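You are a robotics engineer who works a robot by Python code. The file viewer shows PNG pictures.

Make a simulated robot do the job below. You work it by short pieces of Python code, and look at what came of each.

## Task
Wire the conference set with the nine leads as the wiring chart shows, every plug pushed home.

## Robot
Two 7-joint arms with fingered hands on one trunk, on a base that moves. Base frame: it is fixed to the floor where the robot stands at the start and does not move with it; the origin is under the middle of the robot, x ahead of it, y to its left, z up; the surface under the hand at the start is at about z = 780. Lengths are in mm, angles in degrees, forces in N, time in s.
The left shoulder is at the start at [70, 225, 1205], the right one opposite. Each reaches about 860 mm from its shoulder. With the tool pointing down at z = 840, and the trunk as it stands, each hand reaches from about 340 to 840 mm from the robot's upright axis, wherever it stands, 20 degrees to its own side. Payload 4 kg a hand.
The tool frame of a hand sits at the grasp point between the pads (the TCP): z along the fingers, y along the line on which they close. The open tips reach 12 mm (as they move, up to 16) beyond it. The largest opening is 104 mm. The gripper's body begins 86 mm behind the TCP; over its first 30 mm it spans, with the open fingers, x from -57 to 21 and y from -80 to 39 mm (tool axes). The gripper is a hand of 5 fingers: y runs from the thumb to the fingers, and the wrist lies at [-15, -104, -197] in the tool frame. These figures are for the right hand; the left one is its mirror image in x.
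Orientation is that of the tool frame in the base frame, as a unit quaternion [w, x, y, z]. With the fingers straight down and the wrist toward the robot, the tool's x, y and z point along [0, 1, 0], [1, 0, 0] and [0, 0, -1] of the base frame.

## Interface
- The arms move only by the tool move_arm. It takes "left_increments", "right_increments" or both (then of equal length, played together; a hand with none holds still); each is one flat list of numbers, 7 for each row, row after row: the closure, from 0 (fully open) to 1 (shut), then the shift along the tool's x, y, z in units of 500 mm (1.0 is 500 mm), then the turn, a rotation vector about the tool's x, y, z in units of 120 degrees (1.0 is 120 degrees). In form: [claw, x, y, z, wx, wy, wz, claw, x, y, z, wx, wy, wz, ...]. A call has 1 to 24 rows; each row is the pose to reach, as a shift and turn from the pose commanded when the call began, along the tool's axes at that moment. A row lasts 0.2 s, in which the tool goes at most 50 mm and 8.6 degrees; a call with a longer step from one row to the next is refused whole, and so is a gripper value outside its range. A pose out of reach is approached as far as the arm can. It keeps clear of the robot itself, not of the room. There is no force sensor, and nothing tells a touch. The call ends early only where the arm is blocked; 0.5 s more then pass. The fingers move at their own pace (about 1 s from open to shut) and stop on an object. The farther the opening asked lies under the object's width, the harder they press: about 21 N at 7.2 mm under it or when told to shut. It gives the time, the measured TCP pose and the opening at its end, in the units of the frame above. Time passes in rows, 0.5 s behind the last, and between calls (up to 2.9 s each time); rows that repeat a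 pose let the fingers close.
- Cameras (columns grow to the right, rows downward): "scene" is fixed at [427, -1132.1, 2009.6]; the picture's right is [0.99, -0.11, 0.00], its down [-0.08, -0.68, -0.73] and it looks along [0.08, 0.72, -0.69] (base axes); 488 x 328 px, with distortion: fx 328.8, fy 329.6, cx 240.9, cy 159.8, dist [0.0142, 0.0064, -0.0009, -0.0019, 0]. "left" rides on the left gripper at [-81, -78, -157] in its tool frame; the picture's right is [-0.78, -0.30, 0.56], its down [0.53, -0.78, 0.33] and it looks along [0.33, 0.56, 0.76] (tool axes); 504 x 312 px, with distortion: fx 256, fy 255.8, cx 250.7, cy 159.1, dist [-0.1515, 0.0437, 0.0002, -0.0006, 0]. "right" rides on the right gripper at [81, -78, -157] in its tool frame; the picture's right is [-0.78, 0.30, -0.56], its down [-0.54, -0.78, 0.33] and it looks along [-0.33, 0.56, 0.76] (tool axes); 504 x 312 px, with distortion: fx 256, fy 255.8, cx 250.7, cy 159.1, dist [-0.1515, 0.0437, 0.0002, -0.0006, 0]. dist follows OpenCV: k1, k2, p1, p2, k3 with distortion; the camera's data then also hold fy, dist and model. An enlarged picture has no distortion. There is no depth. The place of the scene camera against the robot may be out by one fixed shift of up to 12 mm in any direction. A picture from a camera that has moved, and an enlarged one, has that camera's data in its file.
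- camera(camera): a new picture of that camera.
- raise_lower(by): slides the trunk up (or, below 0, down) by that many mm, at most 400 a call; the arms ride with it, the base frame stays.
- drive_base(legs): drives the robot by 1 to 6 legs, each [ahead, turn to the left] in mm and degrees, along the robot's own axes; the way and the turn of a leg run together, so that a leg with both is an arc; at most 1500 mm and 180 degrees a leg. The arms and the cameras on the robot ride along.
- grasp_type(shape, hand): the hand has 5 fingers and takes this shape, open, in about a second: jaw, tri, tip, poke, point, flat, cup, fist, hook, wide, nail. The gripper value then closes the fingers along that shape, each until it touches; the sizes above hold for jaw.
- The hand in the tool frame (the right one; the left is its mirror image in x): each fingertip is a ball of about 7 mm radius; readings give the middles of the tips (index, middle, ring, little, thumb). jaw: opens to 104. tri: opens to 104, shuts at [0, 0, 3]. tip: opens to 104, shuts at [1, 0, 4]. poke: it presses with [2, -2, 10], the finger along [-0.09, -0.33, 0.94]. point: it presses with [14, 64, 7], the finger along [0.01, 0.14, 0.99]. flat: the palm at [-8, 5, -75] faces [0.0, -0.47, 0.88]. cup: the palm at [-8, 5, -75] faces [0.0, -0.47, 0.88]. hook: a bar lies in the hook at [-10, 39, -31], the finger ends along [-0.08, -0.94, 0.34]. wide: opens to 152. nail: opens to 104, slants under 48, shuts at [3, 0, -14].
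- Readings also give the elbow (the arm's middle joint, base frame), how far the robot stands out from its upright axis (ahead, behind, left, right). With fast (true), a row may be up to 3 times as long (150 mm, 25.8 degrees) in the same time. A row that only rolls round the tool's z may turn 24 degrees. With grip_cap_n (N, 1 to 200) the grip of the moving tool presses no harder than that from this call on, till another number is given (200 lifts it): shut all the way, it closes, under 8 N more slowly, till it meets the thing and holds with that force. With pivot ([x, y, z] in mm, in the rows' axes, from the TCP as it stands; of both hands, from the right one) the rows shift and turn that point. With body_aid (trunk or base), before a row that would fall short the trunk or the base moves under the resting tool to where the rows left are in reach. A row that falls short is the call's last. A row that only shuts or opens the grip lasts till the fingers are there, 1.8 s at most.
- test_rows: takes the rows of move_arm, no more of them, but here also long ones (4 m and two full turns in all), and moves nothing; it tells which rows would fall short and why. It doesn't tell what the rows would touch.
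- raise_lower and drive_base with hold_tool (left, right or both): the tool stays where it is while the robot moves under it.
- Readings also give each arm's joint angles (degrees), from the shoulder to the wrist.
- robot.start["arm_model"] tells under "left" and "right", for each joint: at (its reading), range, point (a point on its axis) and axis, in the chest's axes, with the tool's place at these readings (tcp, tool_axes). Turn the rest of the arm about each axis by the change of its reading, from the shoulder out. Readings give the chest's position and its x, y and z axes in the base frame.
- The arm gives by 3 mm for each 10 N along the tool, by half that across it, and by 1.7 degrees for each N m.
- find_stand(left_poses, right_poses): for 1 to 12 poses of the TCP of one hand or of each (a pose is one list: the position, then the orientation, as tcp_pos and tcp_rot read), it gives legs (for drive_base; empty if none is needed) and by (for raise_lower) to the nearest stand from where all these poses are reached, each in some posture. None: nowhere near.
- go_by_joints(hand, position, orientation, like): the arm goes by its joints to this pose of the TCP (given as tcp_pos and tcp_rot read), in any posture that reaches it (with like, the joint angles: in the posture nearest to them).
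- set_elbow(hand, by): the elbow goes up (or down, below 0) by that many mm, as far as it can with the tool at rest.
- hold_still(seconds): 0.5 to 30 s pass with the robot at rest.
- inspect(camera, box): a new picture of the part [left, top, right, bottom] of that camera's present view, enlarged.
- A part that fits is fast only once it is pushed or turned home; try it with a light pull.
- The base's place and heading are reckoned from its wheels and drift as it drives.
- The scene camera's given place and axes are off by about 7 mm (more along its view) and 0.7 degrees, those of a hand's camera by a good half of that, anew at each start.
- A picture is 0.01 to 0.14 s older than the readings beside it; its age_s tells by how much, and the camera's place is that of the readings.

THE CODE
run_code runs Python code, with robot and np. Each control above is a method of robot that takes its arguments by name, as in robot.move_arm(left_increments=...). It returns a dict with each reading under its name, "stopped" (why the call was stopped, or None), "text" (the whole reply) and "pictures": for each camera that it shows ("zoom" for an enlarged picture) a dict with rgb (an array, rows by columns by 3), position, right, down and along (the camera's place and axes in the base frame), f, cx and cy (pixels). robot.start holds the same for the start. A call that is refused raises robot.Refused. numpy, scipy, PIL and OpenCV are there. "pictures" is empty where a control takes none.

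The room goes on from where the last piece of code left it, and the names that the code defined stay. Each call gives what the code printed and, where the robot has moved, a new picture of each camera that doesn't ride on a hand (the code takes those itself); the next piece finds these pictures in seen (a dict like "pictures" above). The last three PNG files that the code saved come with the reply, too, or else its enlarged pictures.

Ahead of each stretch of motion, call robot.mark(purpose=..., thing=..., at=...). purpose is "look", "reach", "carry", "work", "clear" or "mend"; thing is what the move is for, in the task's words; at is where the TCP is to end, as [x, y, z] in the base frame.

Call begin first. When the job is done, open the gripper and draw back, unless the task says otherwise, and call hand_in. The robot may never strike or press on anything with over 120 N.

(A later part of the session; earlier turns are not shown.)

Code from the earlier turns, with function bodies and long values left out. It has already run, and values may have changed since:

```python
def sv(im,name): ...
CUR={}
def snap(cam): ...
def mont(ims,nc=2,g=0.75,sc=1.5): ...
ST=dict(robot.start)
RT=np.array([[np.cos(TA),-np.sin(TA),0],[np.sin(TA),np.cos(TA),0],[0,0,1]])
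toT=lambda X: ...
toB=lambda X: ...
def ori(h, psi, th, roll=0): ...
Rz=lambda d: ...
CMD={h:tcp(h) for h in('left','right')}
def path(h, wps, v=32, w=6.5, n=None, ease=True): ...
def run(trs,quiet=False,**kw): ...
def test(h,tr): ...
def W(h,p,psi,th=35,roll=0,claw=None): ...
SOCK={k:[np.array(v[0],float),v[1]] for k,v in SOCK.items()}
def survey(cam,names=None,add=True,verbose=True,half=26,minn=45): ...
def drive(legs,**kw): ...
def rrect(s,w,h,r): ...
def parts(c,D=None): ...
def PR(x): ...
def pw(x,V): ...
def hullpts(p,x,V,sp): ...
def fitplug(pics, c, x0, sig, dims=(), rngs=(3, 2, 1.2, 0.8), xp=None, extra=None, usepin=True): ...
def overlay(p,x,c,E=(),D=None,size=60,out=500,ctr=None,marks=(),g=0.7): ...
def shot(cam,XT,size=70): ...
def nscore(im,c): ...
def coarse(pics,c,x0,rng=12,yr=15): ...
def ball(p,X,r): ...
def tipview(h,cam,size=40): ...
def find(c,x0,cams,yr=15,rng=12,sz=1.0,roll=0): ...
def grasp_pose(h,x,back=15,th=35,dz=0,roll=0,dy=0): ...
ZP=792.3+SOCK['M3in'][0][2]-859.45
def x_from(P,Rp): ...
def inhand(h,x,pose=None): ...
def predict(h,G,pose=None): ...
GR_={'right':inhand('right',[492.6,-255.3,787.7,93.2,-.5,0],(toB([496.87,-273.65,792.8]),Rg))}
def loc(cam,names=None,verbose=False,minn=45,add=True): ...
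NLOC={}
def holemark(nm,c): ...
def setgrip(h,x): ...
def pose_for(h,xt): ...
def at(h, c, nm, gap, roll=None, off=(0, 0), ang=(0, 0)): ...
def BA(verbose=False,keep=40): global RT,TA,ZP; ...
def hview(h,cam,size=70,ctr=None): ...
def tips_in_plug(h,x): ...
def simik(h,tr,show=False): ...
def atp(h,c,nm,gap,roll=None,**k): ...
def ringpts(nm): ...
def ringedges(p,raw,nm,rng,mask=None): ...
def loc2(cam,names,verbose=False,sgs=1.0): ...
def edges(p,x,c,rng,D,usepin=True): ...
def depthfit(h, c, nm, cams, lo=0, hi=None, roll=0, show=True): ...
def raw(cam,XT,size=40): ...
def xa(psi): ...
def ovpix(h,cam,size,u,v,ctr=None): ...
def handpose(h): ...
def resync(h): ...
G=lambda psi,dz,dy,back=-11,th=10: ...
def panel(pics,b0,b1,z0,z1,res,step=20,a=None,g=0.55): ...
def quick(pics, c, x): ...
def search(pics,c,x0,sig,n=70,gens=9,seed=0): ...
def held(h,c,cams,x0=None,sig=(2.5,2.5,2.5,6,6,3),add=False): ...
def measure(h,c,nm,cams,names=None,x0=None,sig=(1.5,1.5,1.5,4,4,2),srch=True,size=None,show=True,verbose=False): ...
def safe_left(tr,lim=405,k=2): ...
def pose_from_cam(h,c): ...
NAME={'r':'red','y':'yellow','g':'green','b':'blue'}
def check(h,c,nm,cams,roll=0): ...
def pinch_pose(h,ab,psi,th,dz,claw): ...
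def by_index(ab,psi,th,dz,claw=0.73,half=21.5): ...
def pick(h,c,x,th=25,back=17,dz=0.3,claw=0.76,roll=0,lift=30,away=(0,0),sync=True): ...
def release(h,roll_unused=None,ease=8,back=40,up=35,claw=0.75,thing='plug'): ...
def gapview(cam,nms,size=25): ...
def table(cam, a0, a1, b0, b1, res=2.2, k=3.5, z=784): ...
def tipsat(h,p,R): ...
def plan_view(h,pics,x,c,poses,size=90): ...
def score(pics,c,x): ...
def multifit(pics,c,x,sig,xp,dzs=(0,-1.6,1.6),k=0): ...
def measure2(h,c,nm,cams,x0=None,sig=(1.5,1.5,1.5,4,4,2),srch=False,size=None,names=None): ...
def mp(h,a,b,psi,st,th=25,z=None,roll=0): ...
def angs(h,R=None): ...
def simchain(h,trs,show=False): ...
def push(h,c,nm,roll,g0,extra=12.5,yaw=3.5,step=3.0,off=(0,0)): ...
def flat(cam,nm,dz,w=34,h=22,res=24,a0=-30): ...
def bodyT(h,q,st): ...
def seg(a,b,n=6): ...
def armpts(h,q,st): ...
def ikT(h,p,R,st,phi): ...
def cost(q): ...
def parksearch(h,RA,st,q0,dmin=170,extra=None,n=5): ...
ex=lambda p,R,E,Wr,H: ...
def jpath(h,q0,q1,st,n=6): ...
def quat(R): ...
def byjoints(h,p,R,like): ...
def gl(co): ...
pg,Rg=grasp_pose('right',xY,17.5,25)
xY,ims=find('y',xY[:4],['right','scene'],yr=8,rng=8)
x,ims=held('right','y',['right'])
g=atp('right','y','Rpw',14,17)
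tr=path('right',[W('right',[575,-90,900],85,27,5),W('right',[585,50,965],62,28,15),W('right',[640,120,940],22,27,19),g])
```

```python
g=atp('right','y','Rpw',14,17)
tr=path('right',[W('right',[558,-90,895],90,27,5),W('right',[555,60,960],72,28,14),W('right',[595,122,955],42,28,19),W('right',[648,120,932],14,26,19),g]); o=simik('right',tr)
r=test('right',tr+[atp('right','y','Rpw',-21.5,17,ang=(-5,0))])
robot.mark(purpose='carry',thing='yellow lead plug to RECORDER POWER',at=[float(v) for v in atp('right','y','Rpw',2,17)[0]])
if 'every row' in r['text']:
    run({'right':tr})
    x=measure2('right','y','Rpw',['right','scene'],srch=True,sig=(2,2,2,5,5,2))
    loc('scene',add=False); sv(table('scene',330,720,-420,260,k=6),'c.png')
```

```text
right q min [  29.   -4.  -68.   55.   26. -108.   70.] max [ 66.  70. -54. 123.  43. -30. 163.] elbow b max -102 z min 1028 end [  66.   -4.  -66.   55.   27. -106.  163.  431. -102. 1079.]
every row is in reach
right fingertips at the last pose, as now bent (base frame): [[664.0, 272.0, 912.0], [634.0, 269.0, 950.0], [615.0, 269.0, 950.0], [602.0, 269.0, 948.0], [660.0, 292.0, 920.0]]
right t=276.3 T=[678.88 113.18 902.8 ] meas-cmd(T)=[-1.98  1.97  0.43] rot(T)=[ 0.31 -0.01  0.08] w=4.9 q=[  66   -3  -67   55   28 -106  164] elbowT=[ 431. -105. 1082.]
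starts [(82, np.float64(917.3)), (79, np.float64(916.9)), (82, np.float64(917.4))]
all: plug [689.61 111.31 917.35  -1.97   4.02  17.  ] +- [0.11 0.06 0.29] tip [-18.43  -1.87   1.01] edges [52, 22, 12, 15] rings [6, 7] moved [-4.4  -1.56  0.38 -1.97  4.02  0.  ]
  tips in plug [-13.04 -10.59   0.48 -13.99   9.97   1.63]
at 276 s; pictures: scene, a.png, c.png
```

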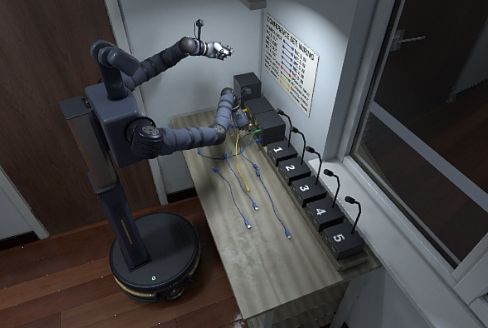

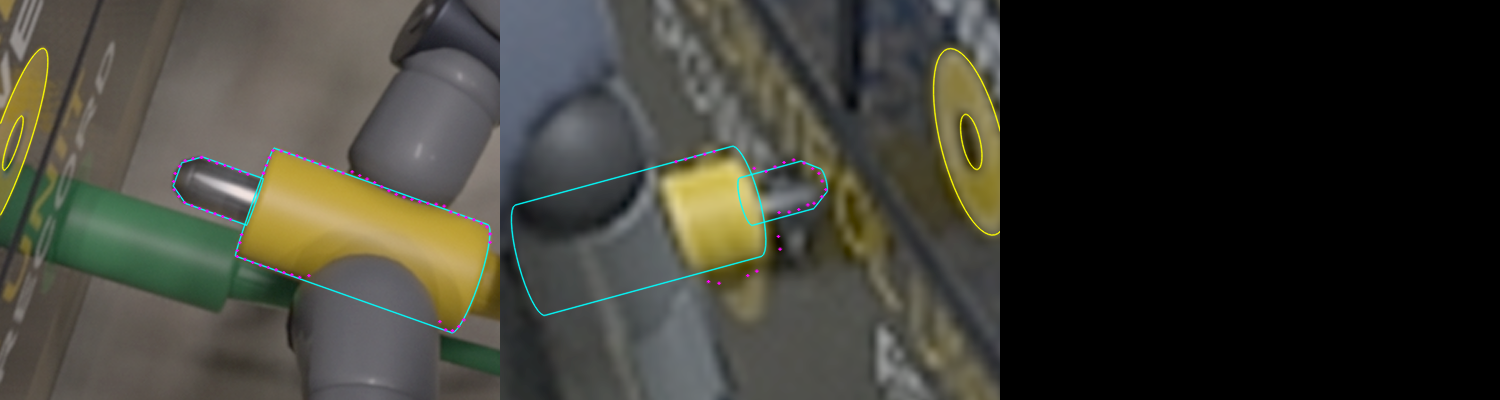

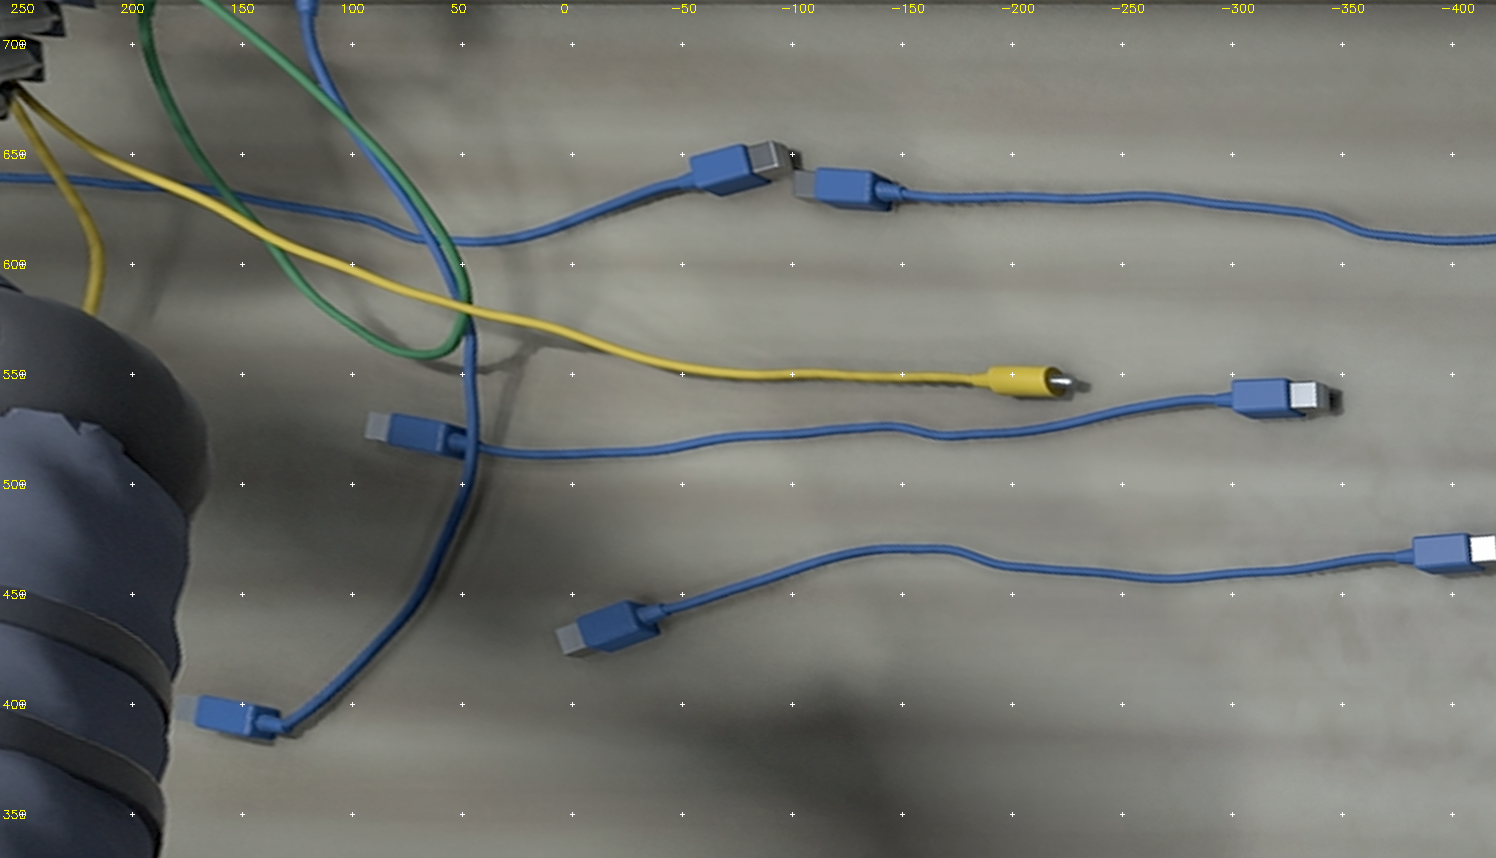

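```python
x[4]=1.8; x[2]-=0.3; setgrip('right',x)
tr=path('right',[atp('right','y','Rpw',2.6,17)],v=7,w=2.5,ease=False); run({'right':tr})
x=measure2('right','y','Rpw',['right','scene']); sv(raw('scene',SOCK['Rpw'][0]-[9,0,0],36),'b.png')
```

```text
right t=277.2 T=[694.41 113.79 901.9 ] meas-cmd(T)=[-1.81  1.32 -0.67] rot(T)=[ 0.28 -0.12  0.21] w=4.9 q=[  70   -4  -70   49   34 -102  161] elbowT=[ 437.  -96. 1097.]
starts [(71, np.float64(916.2)), (72, np.float64(916.1)), (71, np.float64(916.2))]
all: plug [705.34 112.23 916.08  -0.15   1.36  17.  ] +- [0.11 0.08 0.44] tip [-2.68 -0.66 -0.68] edges [52, 23, 11, 15] rings [3, 6] moved [-0.08 -0.64 -0.89 -0.15  1.36  0.  ]
  tips in plug [-12.66 -10.61   0.31 -13.83   9.94   1.43]
at 277 s; pictures: scene, a.png, b.png
```

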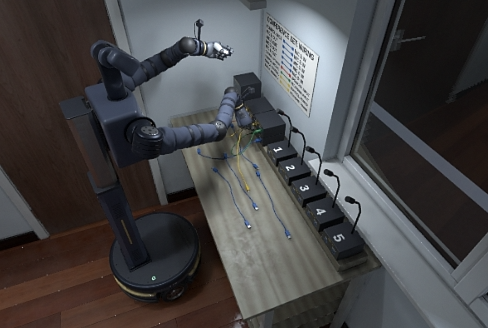

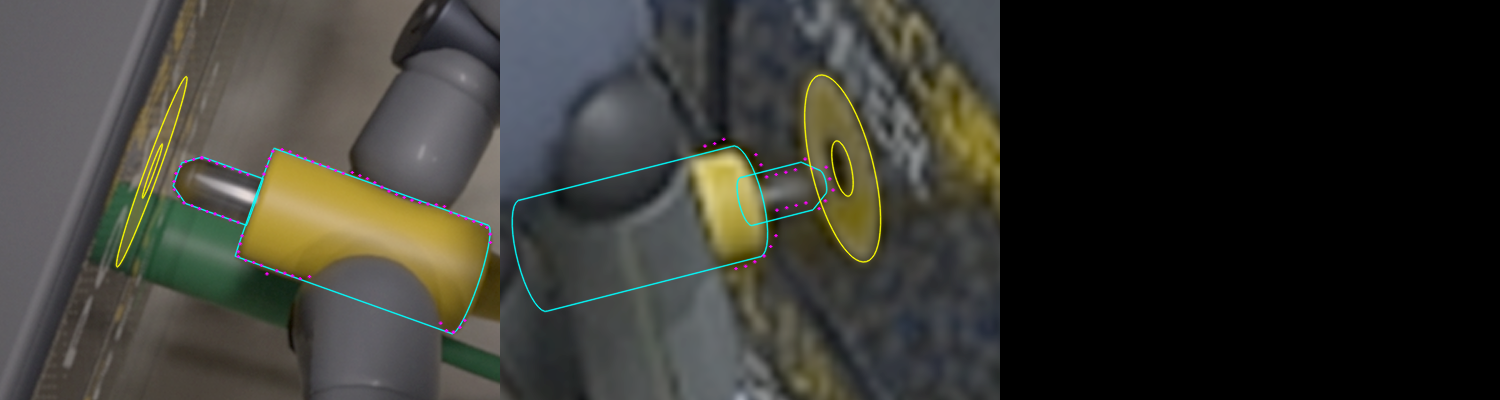

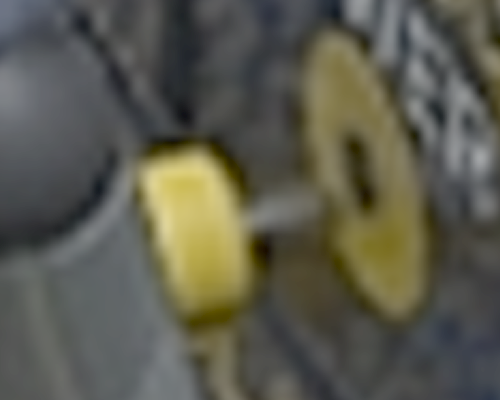

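```python
x[2]-=0.4; x[4]=0.8; setgrip('right',x)
robot.mark(purpose='work',thing='yellow lead plug into RECORDER POWER',at=[float(v) for v in atp('right','y','Rpw',-9,17)[0]])
run({'right':[atp('right','y','Rpw',g_,17) for g_ in(1.0,-1.5,-4.5,-7.5)]})
x0=predict('right',GR_['right']); x0[0]-=4
x=measure2('right','y','Rpw',['right','scene'],x0=x0,sig=(2.5,1,1,3,3,2),srch=True); sv(raw('scene',SOCK['Rpw'][0]-[9,0,0],36),'b.png')
```

```text
right t=278.5 T=[700.02 115.98 903.4 ] meas-cmd(T)=[-6.19  2.9  -0.59] rot(T)=[ 0.16 -0.07  0.12] w=5.1 q=[ 74  -5 -78  44  43 -98 161] elbowT=[ 442.  -93. 1121.]
starts [(56, np.float64(917.9)), (55, np.float64(917.9)), (56, np.float64(918.0))]
all: plug [711.29 113.99 918.01  -0.1    2.37  17.  ] +- [0.19 0.1  0.58] tip [3.27 1.11 1.41] edges [52, 8, 3, 5] rings [0, 4] moved [-0.22  1.13  1.04 -0.1   2.37  0.  ]
by cmd tip [ 9.48 -1.79  1.98]  outer: plug [714.35 112.29 917.96  -0.1    2.37  17.  ] +- [0.8  0.67 0.6 ] tip [ 6.33 -0.59  1.36] [7, 0]
  tips in plug [-15.95  -8.54  -0.3  -16.91  12.02   0.82]
at 278 s; pictures: scene, a.png, b.png
```

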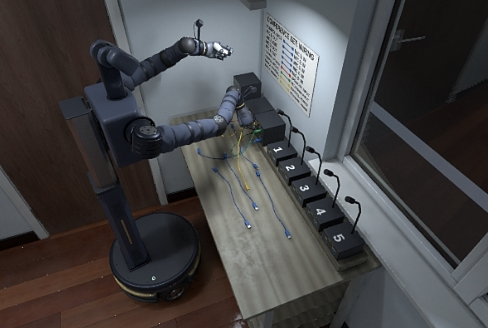

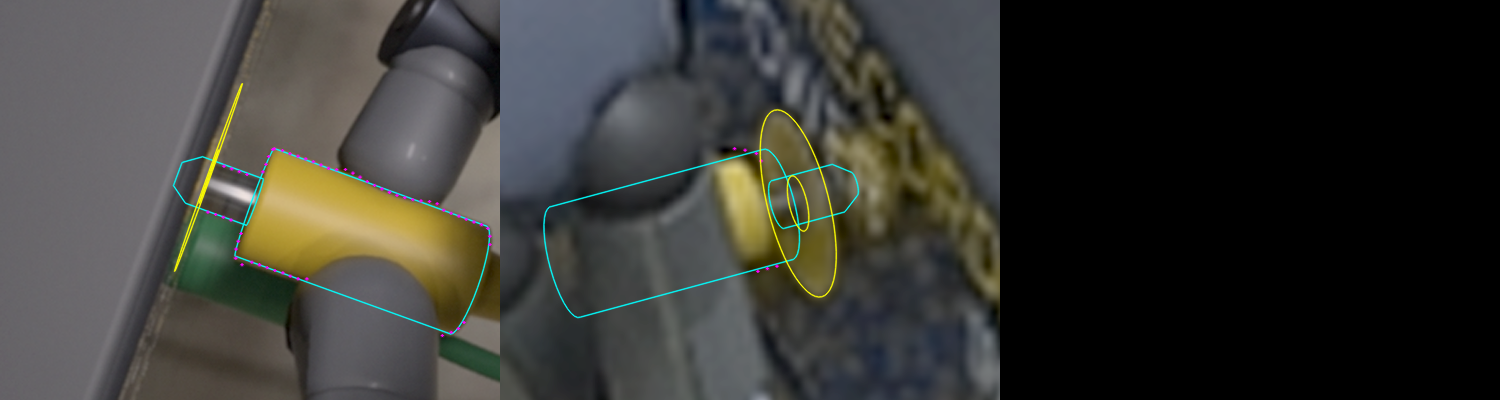

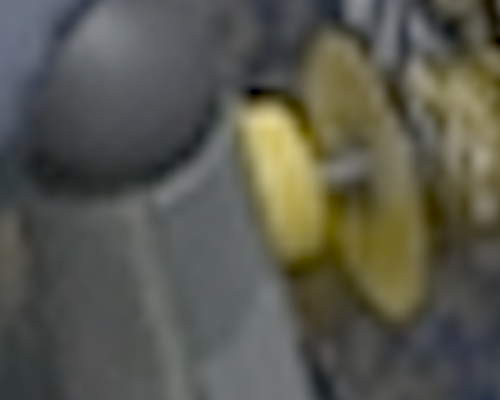

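```python
r=push('right','y','Rpw',17,-7.5,extra=13.5,yaw=4.5,off=(0,-0.3))
snap('right'); snap('scene'); sv(mont([raw(k,SOCK['Rpw'][0]-[12,0,0],60) for k in('right','scene')],2,1,1.2),'c.png')
if not r['stopped']:
    release('right',ease=8,back=46,up=32,claw=0.79,thing='yellow plug in RECORDER POWER')
    x=check('right','y','Rpw',['right','scene']); gapview('right',['Rpw','Rin'])
```

```text
right t=279.9 T=[711.05 116.8  904.8 ] meas-cmd(T)=[-10.2    2.99   1.11] rot(T)=[0.13 0.19 0.15] w=6.0 q=[ 76 -10 -79  31  45 -95 160] elbowT=[ 429.  -62. 1132.]
right t=282.5 T=[666.08 106.2  934.5 ] meas-cmd(T)=[-1.17  0.2  -0.22] rot(T)=[0.13 0.19 0.15] w=21.3 q=[  77    0  -81   58   50 -106  173] elbowT=[ 454. -120. 1136.]
Rpw gap face-panel 0.53 +- 0.14 lat [0.16 0.4 ] ang [-0.01 -1.11  0.  ] [62, 0, 48, 0]
at 283 s; pictures: scene, c.png, a.png, b.png
```

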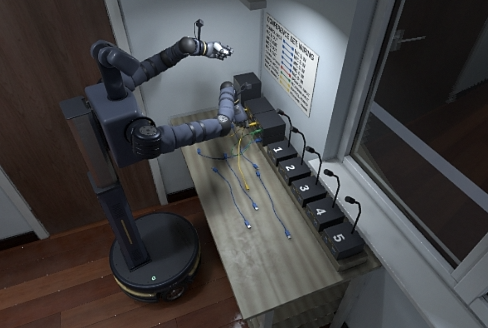

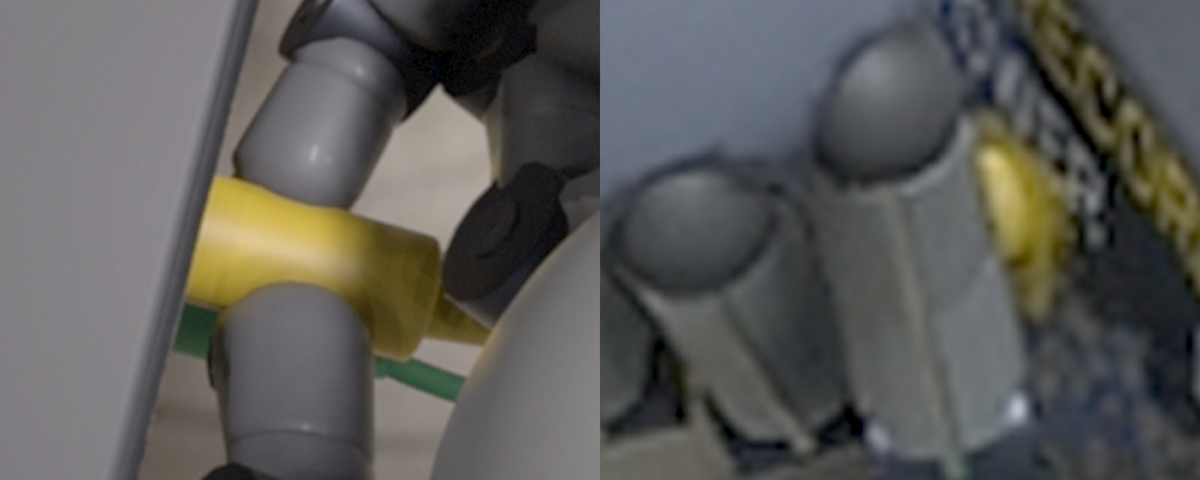

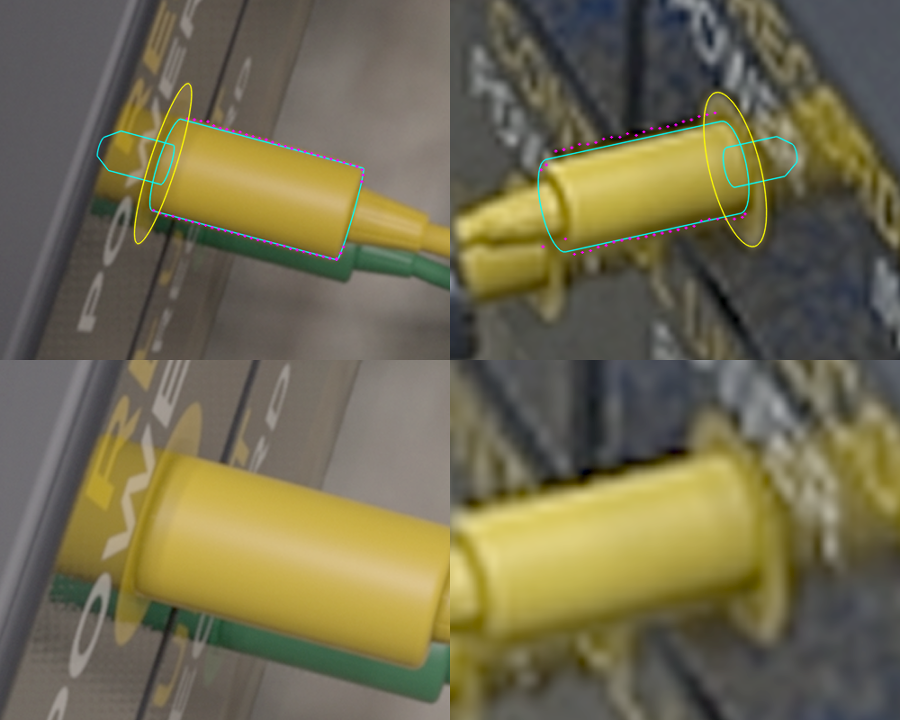

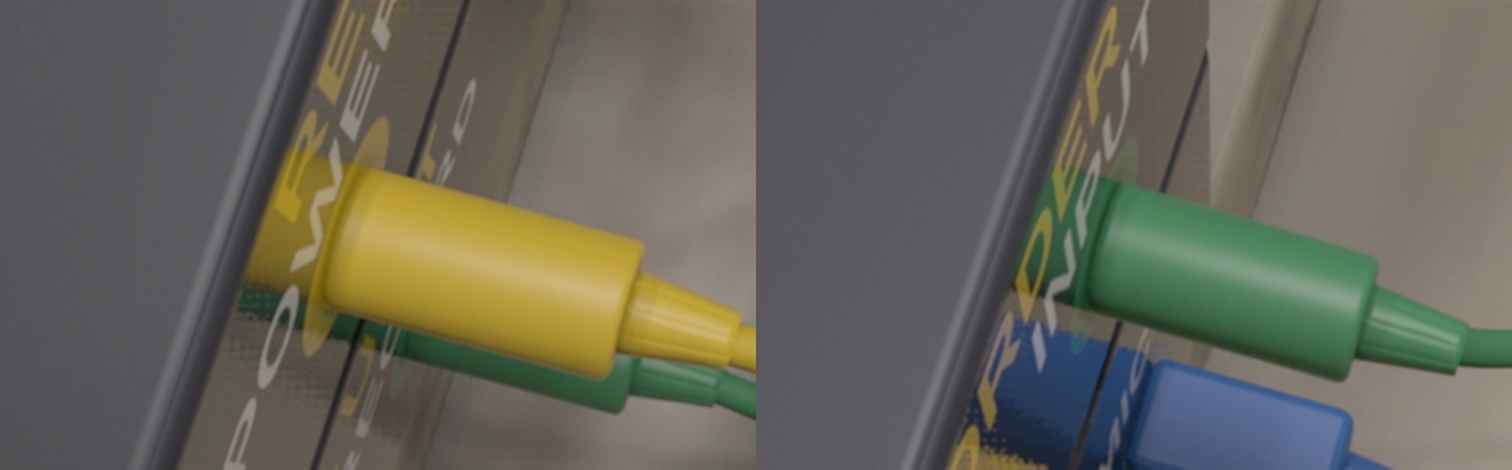

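```python
tr=path('right',[W('right',[615,30,975],30,28,16,.76),W('right',[545,-180,990],75,30,6,.76),W('right',[560,-360,980],112,33,0,.76)],v=42,w=7.8); o=simik('right',tr)
robot.mark(purpose='clear',thing='right hand, out of the way of the left arm',at=[float(v) for v in tr[-1][0]])
run({'right':tr})
robot.mark(purpose='reach',thing='second yellow lead, second plug',at=[float(v) for v in toB([548,-195,775])])
drive([[0,-15.5]]); survey('left',verbose=False); survey('right',verbose=False); BA()
for cam in['right','scene']: loc(cam,add=False)
print(NLOC,toT(ST['chest position']),np.degrees(np.arctan2(*toT(ST['chest axes'][0])[1::-1])))
sv(table('scene',330,720,-420,260,k=6),'c.png'); sv(CUR['right']['rgb'],'b.png')
```

```text
right q min [  72.    2.  -91.   63.   45. -109.  -25.] max [ 77.  99. -77. 132. 137. -35. 171.] elbow b max -130 z min 1120 end [  77.   94.  -91.   90.  137.  -52.  -25.  206. -528. 1207.]
right t=286.6 T=[ 559.02 -359.46  979.5 ] meas-cmd(T)=[-0.98  0.54 -0.5 ] rot(T)=[-0.03 -0.2   0.19] w=23.5 q=[ 74  94 -87  90 138 -52 -25] elbowT=[ 205. -527. 1210.]
None [26.0, 9.3, 10.6] [617.0, 270.0, 379.0, 664.0]
left t=288.3 T=[ 624.43  -29.52 1328.9 ] meas-cmd(T)=[0. 0. 0.] rot(T)=[0. 0. 0.] w=25.8 q=[  93   18  -57  107   32 -104  152] elbowT=[ 434.  287. 1236.]
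right t=288.3 T=[ 442.88 -488.31  979.6 ] meas-cmd(T)=[0. 0. 0.] rot(T)=[0. 0. 0.] w=23.5 q=[ 74  95 -87  90 138 -52 -25] elbowT=[  58. -555. 1208.]
chi2 424.0 TA 14.11 stands [ 0.03 -0.23  0.12  0.19 -0.72 -0.13  0.03 -0.1  -0.02  0.16 -0.33  0.05  0.7   0.84 -0.11] Cmics [717.9   43.4  854.43] len 559.5 worst rms 0.69
left [-0.32 -1.85 -6.75 -0.09 -0.07 -0.13] +- [0.28 0.32 0.64 0.04 0.03 0.05]
right [-1.79  3.77  4.02 -0.2  -0.31 -0.32] +- [0.39 0.37 0.66 0.05 0.04 0.05]
scene [ 9.13  9.54 -4.4   0.19 -0.23  0.38] +- [3.18 2.66 2.15 0.08 0.11 0.11]
{'right': 12, 'left': 0, 'scene': 18} [  27.17    1.01 1204.5 ] -3.4877183945391987
at 288 s; pictures: scene, c.png, b.png
```

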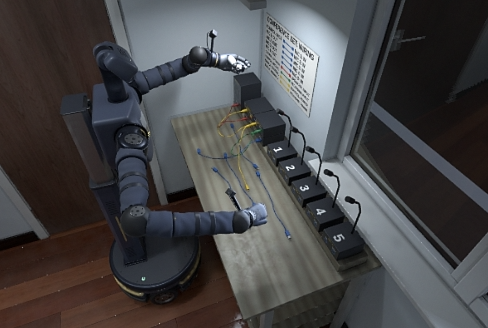

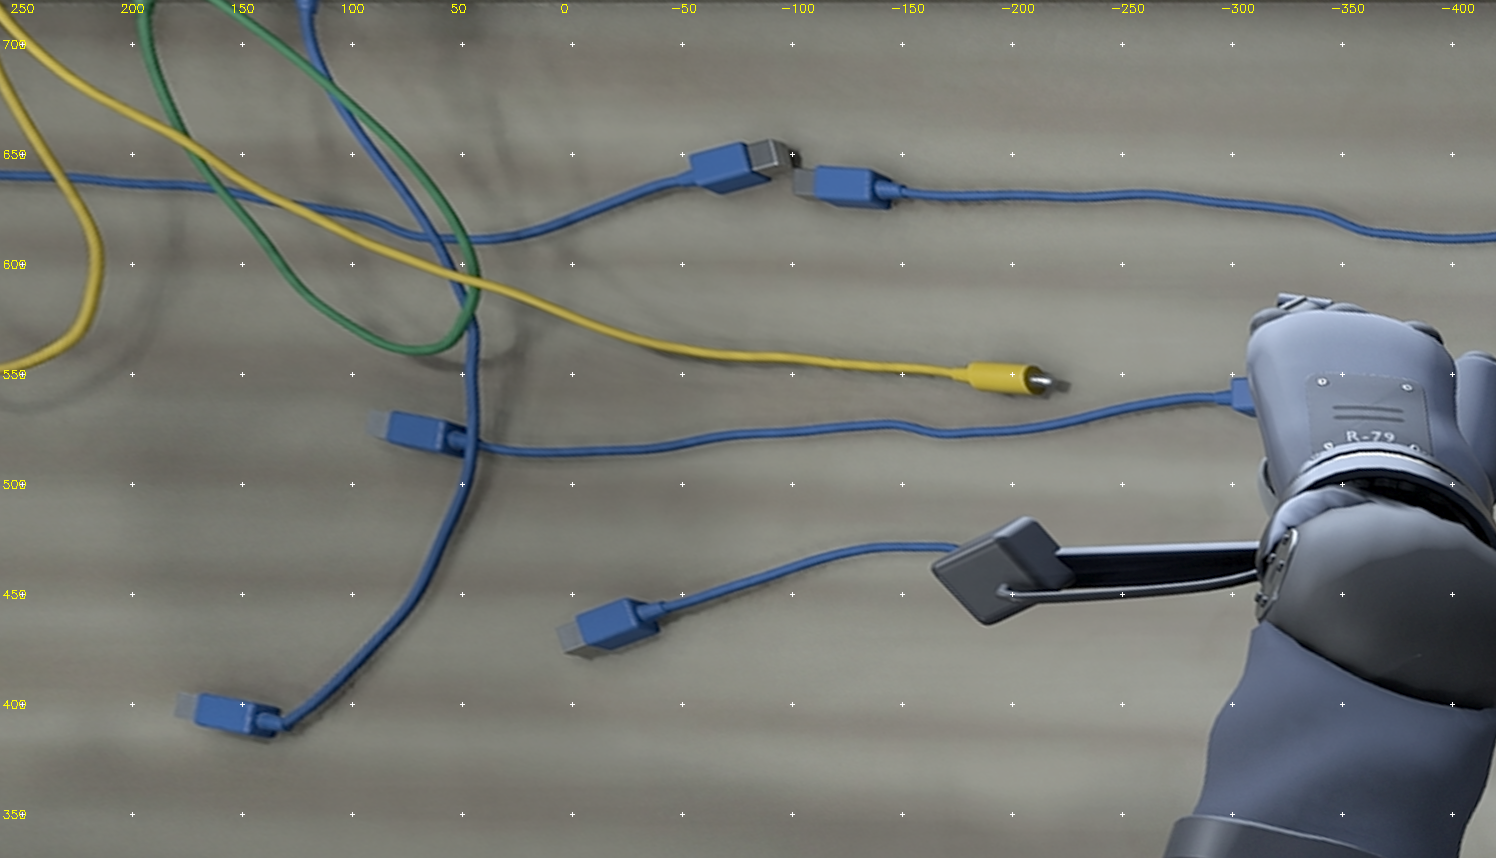

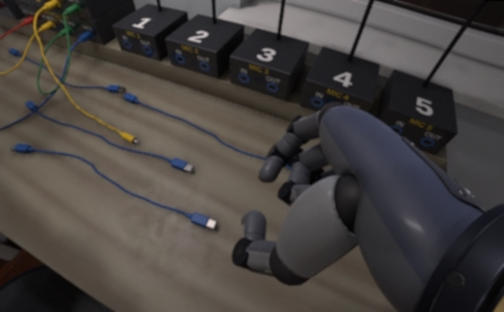

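```python
xY,ims=find('y',[546.5,-210,ZP,-94],['right','scene'],yr=8,rng=6); xY[4]=0
pg,Rg=grasp_pose('left',xY,17.5,25,0.3,0,4)
tr=path('left',[W('left',[590,-110,1100],-62,52,-8,.76),(pg+toB([4,8,110]),RT@ori('left',-88,30,0),.76),(pg+[0,0,26],Rg,.76)],v=42,w=7.5); o=simik('left',tr); r=test('left',tr)
if 'every row' in r['text']:
    safe_left(tr,k=1)
    for cam in['left','right','scene']: loc(cam,add=False)
    xY,ims=find('y',xY[:4],['left','right','scene'],yr=5,rng=3); sv(mont(ims,3,1,1),'a.png')
```

```text
plug [ 546.13 -213.81  787.52  -94.05   -0.8     0.  ] +- [0.34 0.58 0.69 0.41 0.72 0.01] [67, 11, 48, 10]
left q min [  65.    2. -100.   78.   24. -103.  109.] max [ 92.  20. -58. 113.  33. -53. 152.] elbow b max 298 z min 1061 end [  65.    2. -100.   78.   24.  -53.  109.  407.  197. 1061.]
every row is in reach
left fingertips at the last pose, as now bent (base frame): [[602.0, -51.0, 813.0], [573.0, -32.0, 839.0], [567.0, -15.0, 839.0], [563.0, -2.0, 841.0], [560.0, -58.0, 815.0]]
left q min [  65.    2. -100.   78.   24. -103.  109.] max [ 92.  20. -58. 113.  33. -53. 152.] elbow b max 298 z min 1061 end [  65.    2. -100.   78.   24.  -53.  109.  407.  197. 1061.]
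left t=292.0 T=[ 549.24 -200.32  798.2 ] meas-cmd(T)=[-1.59  0.83 -1.88] rot(T)=[ 0.1   0.21 -0.05] w=25.8 q=[ 64   3 -99  79  24 -54 108] elbowT=[ 409.  201. 1057.]
plug [ 546.31 -213.45  787.86  -94.84   -1.09    0.  ] +- [0.13 0.11 0.3  0.45 0.89 0.01] [51, 21, 55, 8, 44, 11]
at 292 s; pictures: scene, a.png
```

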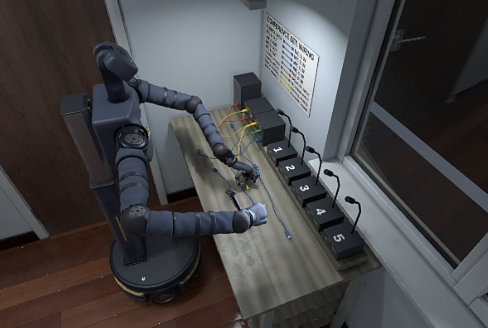

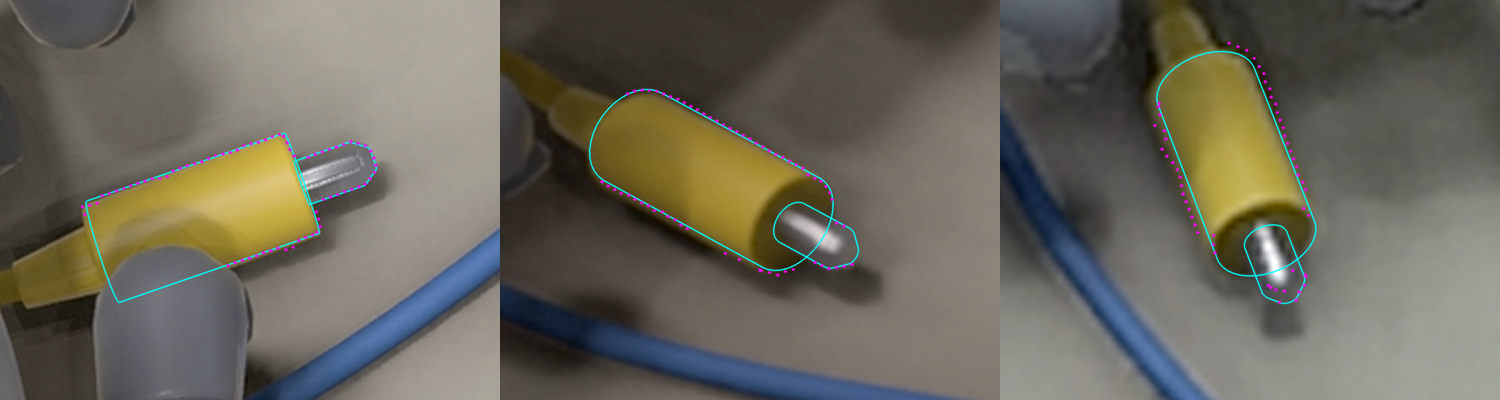

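```python
def pick(h,c,x,th=25,back=17,dz=0.3,claw=0.76,roll=0,lift=30,away=(0,0),sync=True,dy=0):
    if sync: resync(h)
    p,R=grasp_pose(h,x,back,th,dz,roll,dy); p0=CMD[h][0]
    hi=p0[2]-p[2]; w=([(p+[0,0,min(hi,16)],R,claw)] if hi>12 else [])+[(p+[0,0,4],R,claw),(p,R,claw)]
    tr=path(h,w,v=10,w=6,ease=False); o=simik(h,tr)
    if h=='left' and o[:,8].max()>405: print('ELBOW'); return
    tr+=[(p,R,1.0)]
    r=run({h:tr},grip_cap_n=8); print(ST[h+'_fingertips'][0],ST[h+'_fingertips'][4])
    xs=x+[0,0,.5,0,0,0]; xs[:3]+=Rz(x[3])@[0,dy,0]
    GR_[h]=inhand(h,xs,(p+[0,0,1.],R)); aw=toB([away[0],away[1],0])
    robot.mark(purpose='carry',thing=NAME[c]+' lead',at=[float(v) for v in p+[0,0,lift]])
    r=run({h:[(p,R,1.0)]+[(p+[0,0,lift*k]+aw*k*k,R,1.0) for k in(0.2,.55,1)]},grip_cap_n=200)
xY[4]=0
pick('left','y',xY,th=25,back=17.5,dz=0.2,lift=32,away=(3,6),dy=3)
x,ims=held('left','y',['left','right','scene']); sv(mont(ims,3,1,1),'a.png'); setgrip('left',x)
for ro in(-8,-14):
    g=atp('left','y','Sr',14,ro)
    tr=path('left',[W('left',[555,-90,900],-88,27,-4),W('left',[575,60,960],-58,28,-12),W('left',[630,160,945],-22,27,ro-3),g]); o=simik('left',tr)
```

```text
left q min [  62.    2. -100.   74.   22.  -51.  108.] max [  63.    2. -100.   77.   23.  -50.  108.] elbow b max 197 z min 1045 end [  62.    2. -100.   74.   22.  -50.  108.  399.  194. 1045.]
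left t=294.7 T=[ 551.06 -199.64  775.6 ] meas-cmd(T)=[0.86 1.13 1.62] rot(T)=[-0.02 -0.17  0.08] w=5.8 q=[  62    2 -101   75   22  -50  109] elbowT=[ 401.  192. 1047.]
[-4.3, 8.3, -13.2] [-3.3, -12.4, -15.1]
left t=295.9 T=[ 552.84 -192.56  808.7 ] meas-cmd(T)=[-0.36  2.21  2.72] rot(T)=[-0.05 -0.33  0.11] w=3.7 q=[  66    4 -100   80   25  -53  108] elbowT=[ 412.  206. 1066.]
plug [ 548.37 -206.49  818.9   -95.72   -0.32    0.  ] +- [0.1  0.1  0.21 0.46 0.75 0.01] [46, 22, 45, 12, 32, 10] moved [-3.93  1.21 -0.46 -0.88 -0.32 -0.  ]
tips in plug [-16.56  10.34   3.   -18.28 -10.1    4.01]
left q min [ 67.   5. -99.  82.  26. -99. 108.] max [ 78.  44. -85. 116.  46. -54. 157.] elbow b max 424 z min 1069 end [  74.   30.  -86.   84.   43.  -99.  157.  404.  353. 1123.]
left q min [ 67.   5. -99.  82.  26. -95. 108.] max [ 78.  45. -83. 116.  48. -54. 158.] elbow b max 430 z min 1069 end [  74.   33.  -84.   85.   46.  -95.  158.  397.  367. 1124.]
at 296 s; pictures: scene, a.png
```

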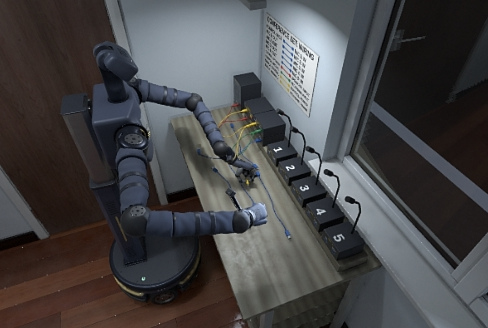

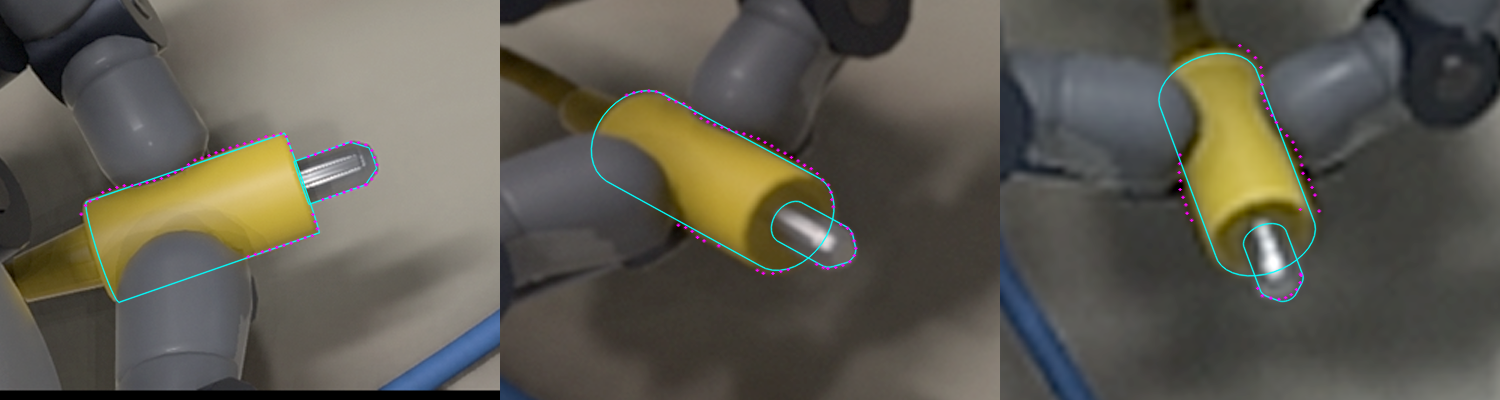

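```python
g=atp('left','y','Sr',14,-9)
tr=path('left',[W('left',[580,-90,895],-68,27,-4),W('left',[615,55,955],-30,27,-12),W('left',[648,160,942],-8,26,-11),g]); o=simik('left',tr)
r=test('left',tr+[atp('left','y','Sr',-22,-9,ang=(5,0))])
robot.mark(purpose='carry',thing='yellow lead plug to SUPPLY RECORDER',at=[float(v) for v in atp('left','y','Sr',2,-9)[0]])
if 'every row' in r['text'] and safe_left(tr,k=1):
    x=measure2('left','y','Sr',['left','scene','right'],srch=True,sig=(2,2,2,5,5,2))
```

```text
left q min [  66.    5.  -99.   82.   26. -104.  109.] max [ 72.  34. -77. 105.  41. -55. 154.] elbow b max 376 z min 1068 end [  70.   30.  -79.   84.   39. -101.  154.  398.  353. 1104.]
every row is in reach
left fingertips at the last pose, as now bent (base frame): [[646.0, 363.0, 917.0], [620.0, 348.0, 955.0], [603.0, 340.0, 955.0], [591.0, 335.0, 954.0], [651.0, 343.0, 922.0]]
left q min [  66.    5.  -99.   82.   26. -104.  109.] max [ 72.  34. -77. 105.  41. -55. 154.] elbow b max 376 z min 1068 end [  70.   30.  -79.   84.   39. -101.  154.  398.  353. 1104.]
left t=299.9 T=[682.34 184.86 904.7 ] meas-cmd(T)=[-0.51  0.11  1.15] rot(T)=[-0.09 -0.4   0.02] w=3.6 q=[  68   30  -77   84   36 -102  153] elbowT=[ 397.  352. 1101.]
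starts [(69, np.float64(918.0)), (69, np.float64(917.9)), (68, np.float64(918.1))]
all: plug [695.41 183.71 918.02   0.61   0.59  -9.  ] +- [0.13 0.17 0.52] tip [-13.51   0.61   1.17] edges [47, 22, 11, 15] rings [6, 6] moved [ 0.49  0.51  1.08  0.61  0.59 -0.  ]
  tips in plug [-15.34  10.75   0.42 -17.3   -9.66   1.58]
at 300 s; pictures: scene, a.png
```

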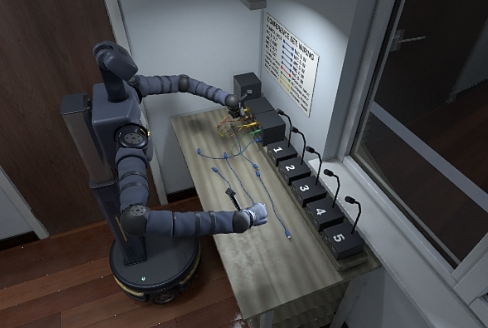

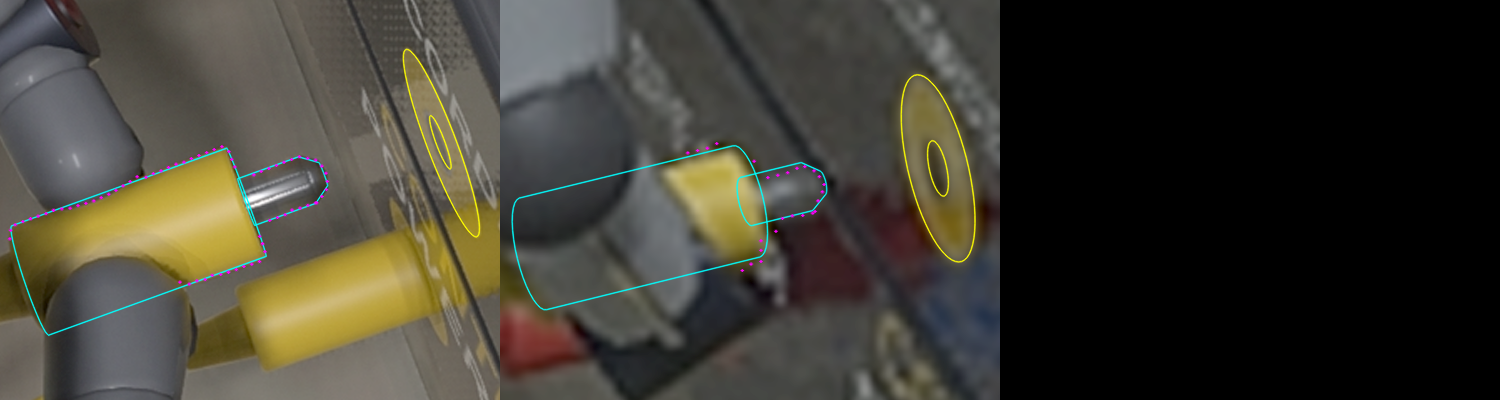

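```python
x[2]-=0.4; setgrip('left',x)
tr=path('left',[atp('left','y','Sr',2.4,-9)],v=7,w=2.5,ease=False); run({'left':tr})
x=measure2('left','y','Sr',['left','scene']); sv(raw('scene',SOCK['Sr'][0]-[9,0,0],36),'b.png')
```

```text
left t=300.8 T=[693.47 185.26 904.9 ] meas-cmd(T)=[-0.36  0.89  1.9 ] rot(T)=[-0.23  0.06  0.14] w=3.6 q=[  70   29  -78   81   38 -100  152] elbowT=[ 398.  347. 1103.]
starts [(72, np.float64(917.7)), (72, np.float64(917.7)), (68, np.float64(918.2))]
all: plug [707.15 183.8  917.7   -0.09   0.69  -9.  ] +- [0.13 0.15 0.48] tip [-1.77  0.59  0.86] edges [47, 22, 12, 15] rings [5, 6] moved [ 0.63  0.61  0.75 -0.09  0.69 -0.  ]
  tips in plug [-15.78  10.82   1.01 -17.58  -9.6    2.26]
at 301 s; pictures: scene, a.png, b.png
```

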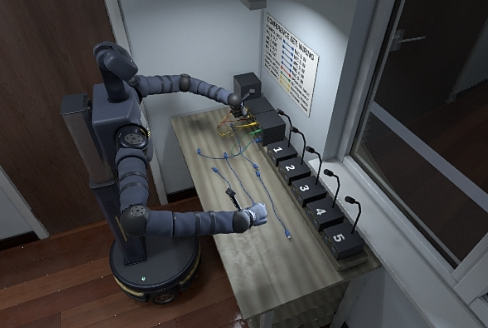

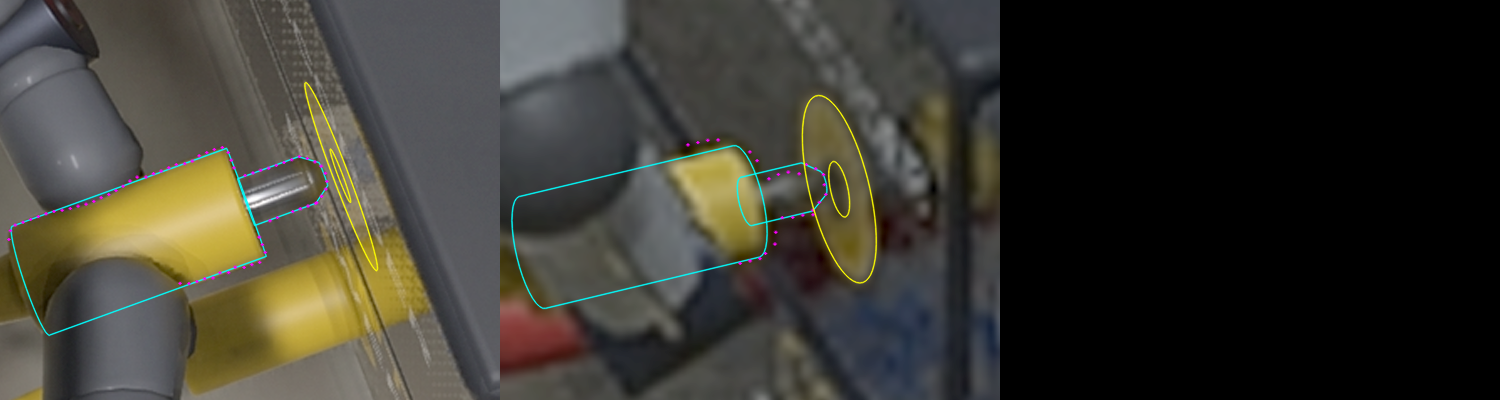

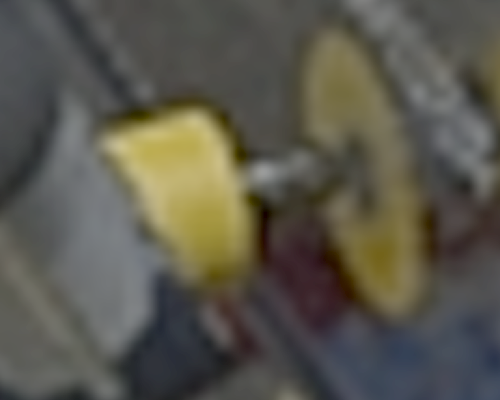

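```python
setgrip('left',x)
robot.mark(purpose='work',thing='yellow lead plug into SUPPLY RECORDER',at=[float(v) for v in atp('left','y','Sr',-9,-9)[0]])
run({'left':[atp('left','y','Sr',g_,-9) for g_ in(0.7,-1.5,-4.5,-7.5)]})
loc2('left',['Sr','Rpw','Rin']); loc2('scene',['Sr','Rpw','Rin','M1in','M1out','M2in']); sv(mont([raw(k,SOCK['Sr'][0]-[9,0,0],40) for k in('left','scene')],2,1,1.2),'b.png')
```

```text
left t=302.2 T=[699.8  184.59 903.5 ] meas-cmd(T)=[-3.12  0.85  1.09] rot(T)=[ 0.04 -0.3   0.07] w=3.6 q=[  70   28  -78   78   38 -100  150] elbowT=[ 404.  341. 1106.]
at 302 s; pictures: scene, b.png
```

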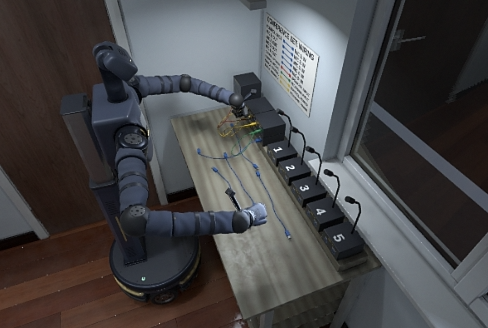

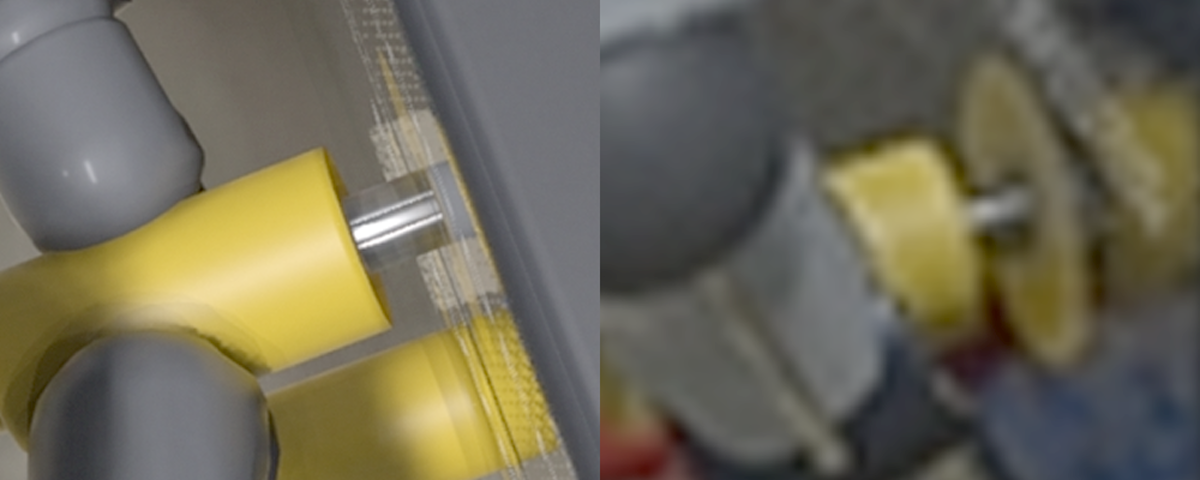

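```python
r=push('left','y','Sr',-9,-7.5,extra=13.5,yaw=5)
if not r['stopped']:
    release('left',ease=8,back=46,up=32,claw=0.79,thing='yellow plug in SUPPLY RECORDER')
    x=check('left','y','Sr',['left','scene']); gapview('left',['Sr','Sc'])
    loc('scene',add=False); sv(table('scene',330,720,-420,260,k=6),'c.png')
```

```text
left t=303.5 T=[710.18 183.22 907.3 ] meas-cmd(T)=[-7.75  0.66  4.89] rot(T)=[ 0.31 -0.23 -0.22] w=3.9 q=[  70   24  -77   72   38 -101  152] elbowT=[ 410.  320. 1106.]
left t=306.1 T=[664.44 187.91 936.8 ] meas-cmd(T)=[0.52 1.72 2.6 ] rot(T)=[ 0.06 -0.32 -0.16] w=22.0 q=[  71   31  -76   88   41 -110  157] elbowT=[ 398.  355. 1111.]
Sr gap face-panel 0.48 +- 0.16 lat [0.16 0.38] ang [ 0.69 -0.97  0.  ] [36, 0, 46, 0]
at 306 s; pictures: scene, a.png, b.png, c.png
```

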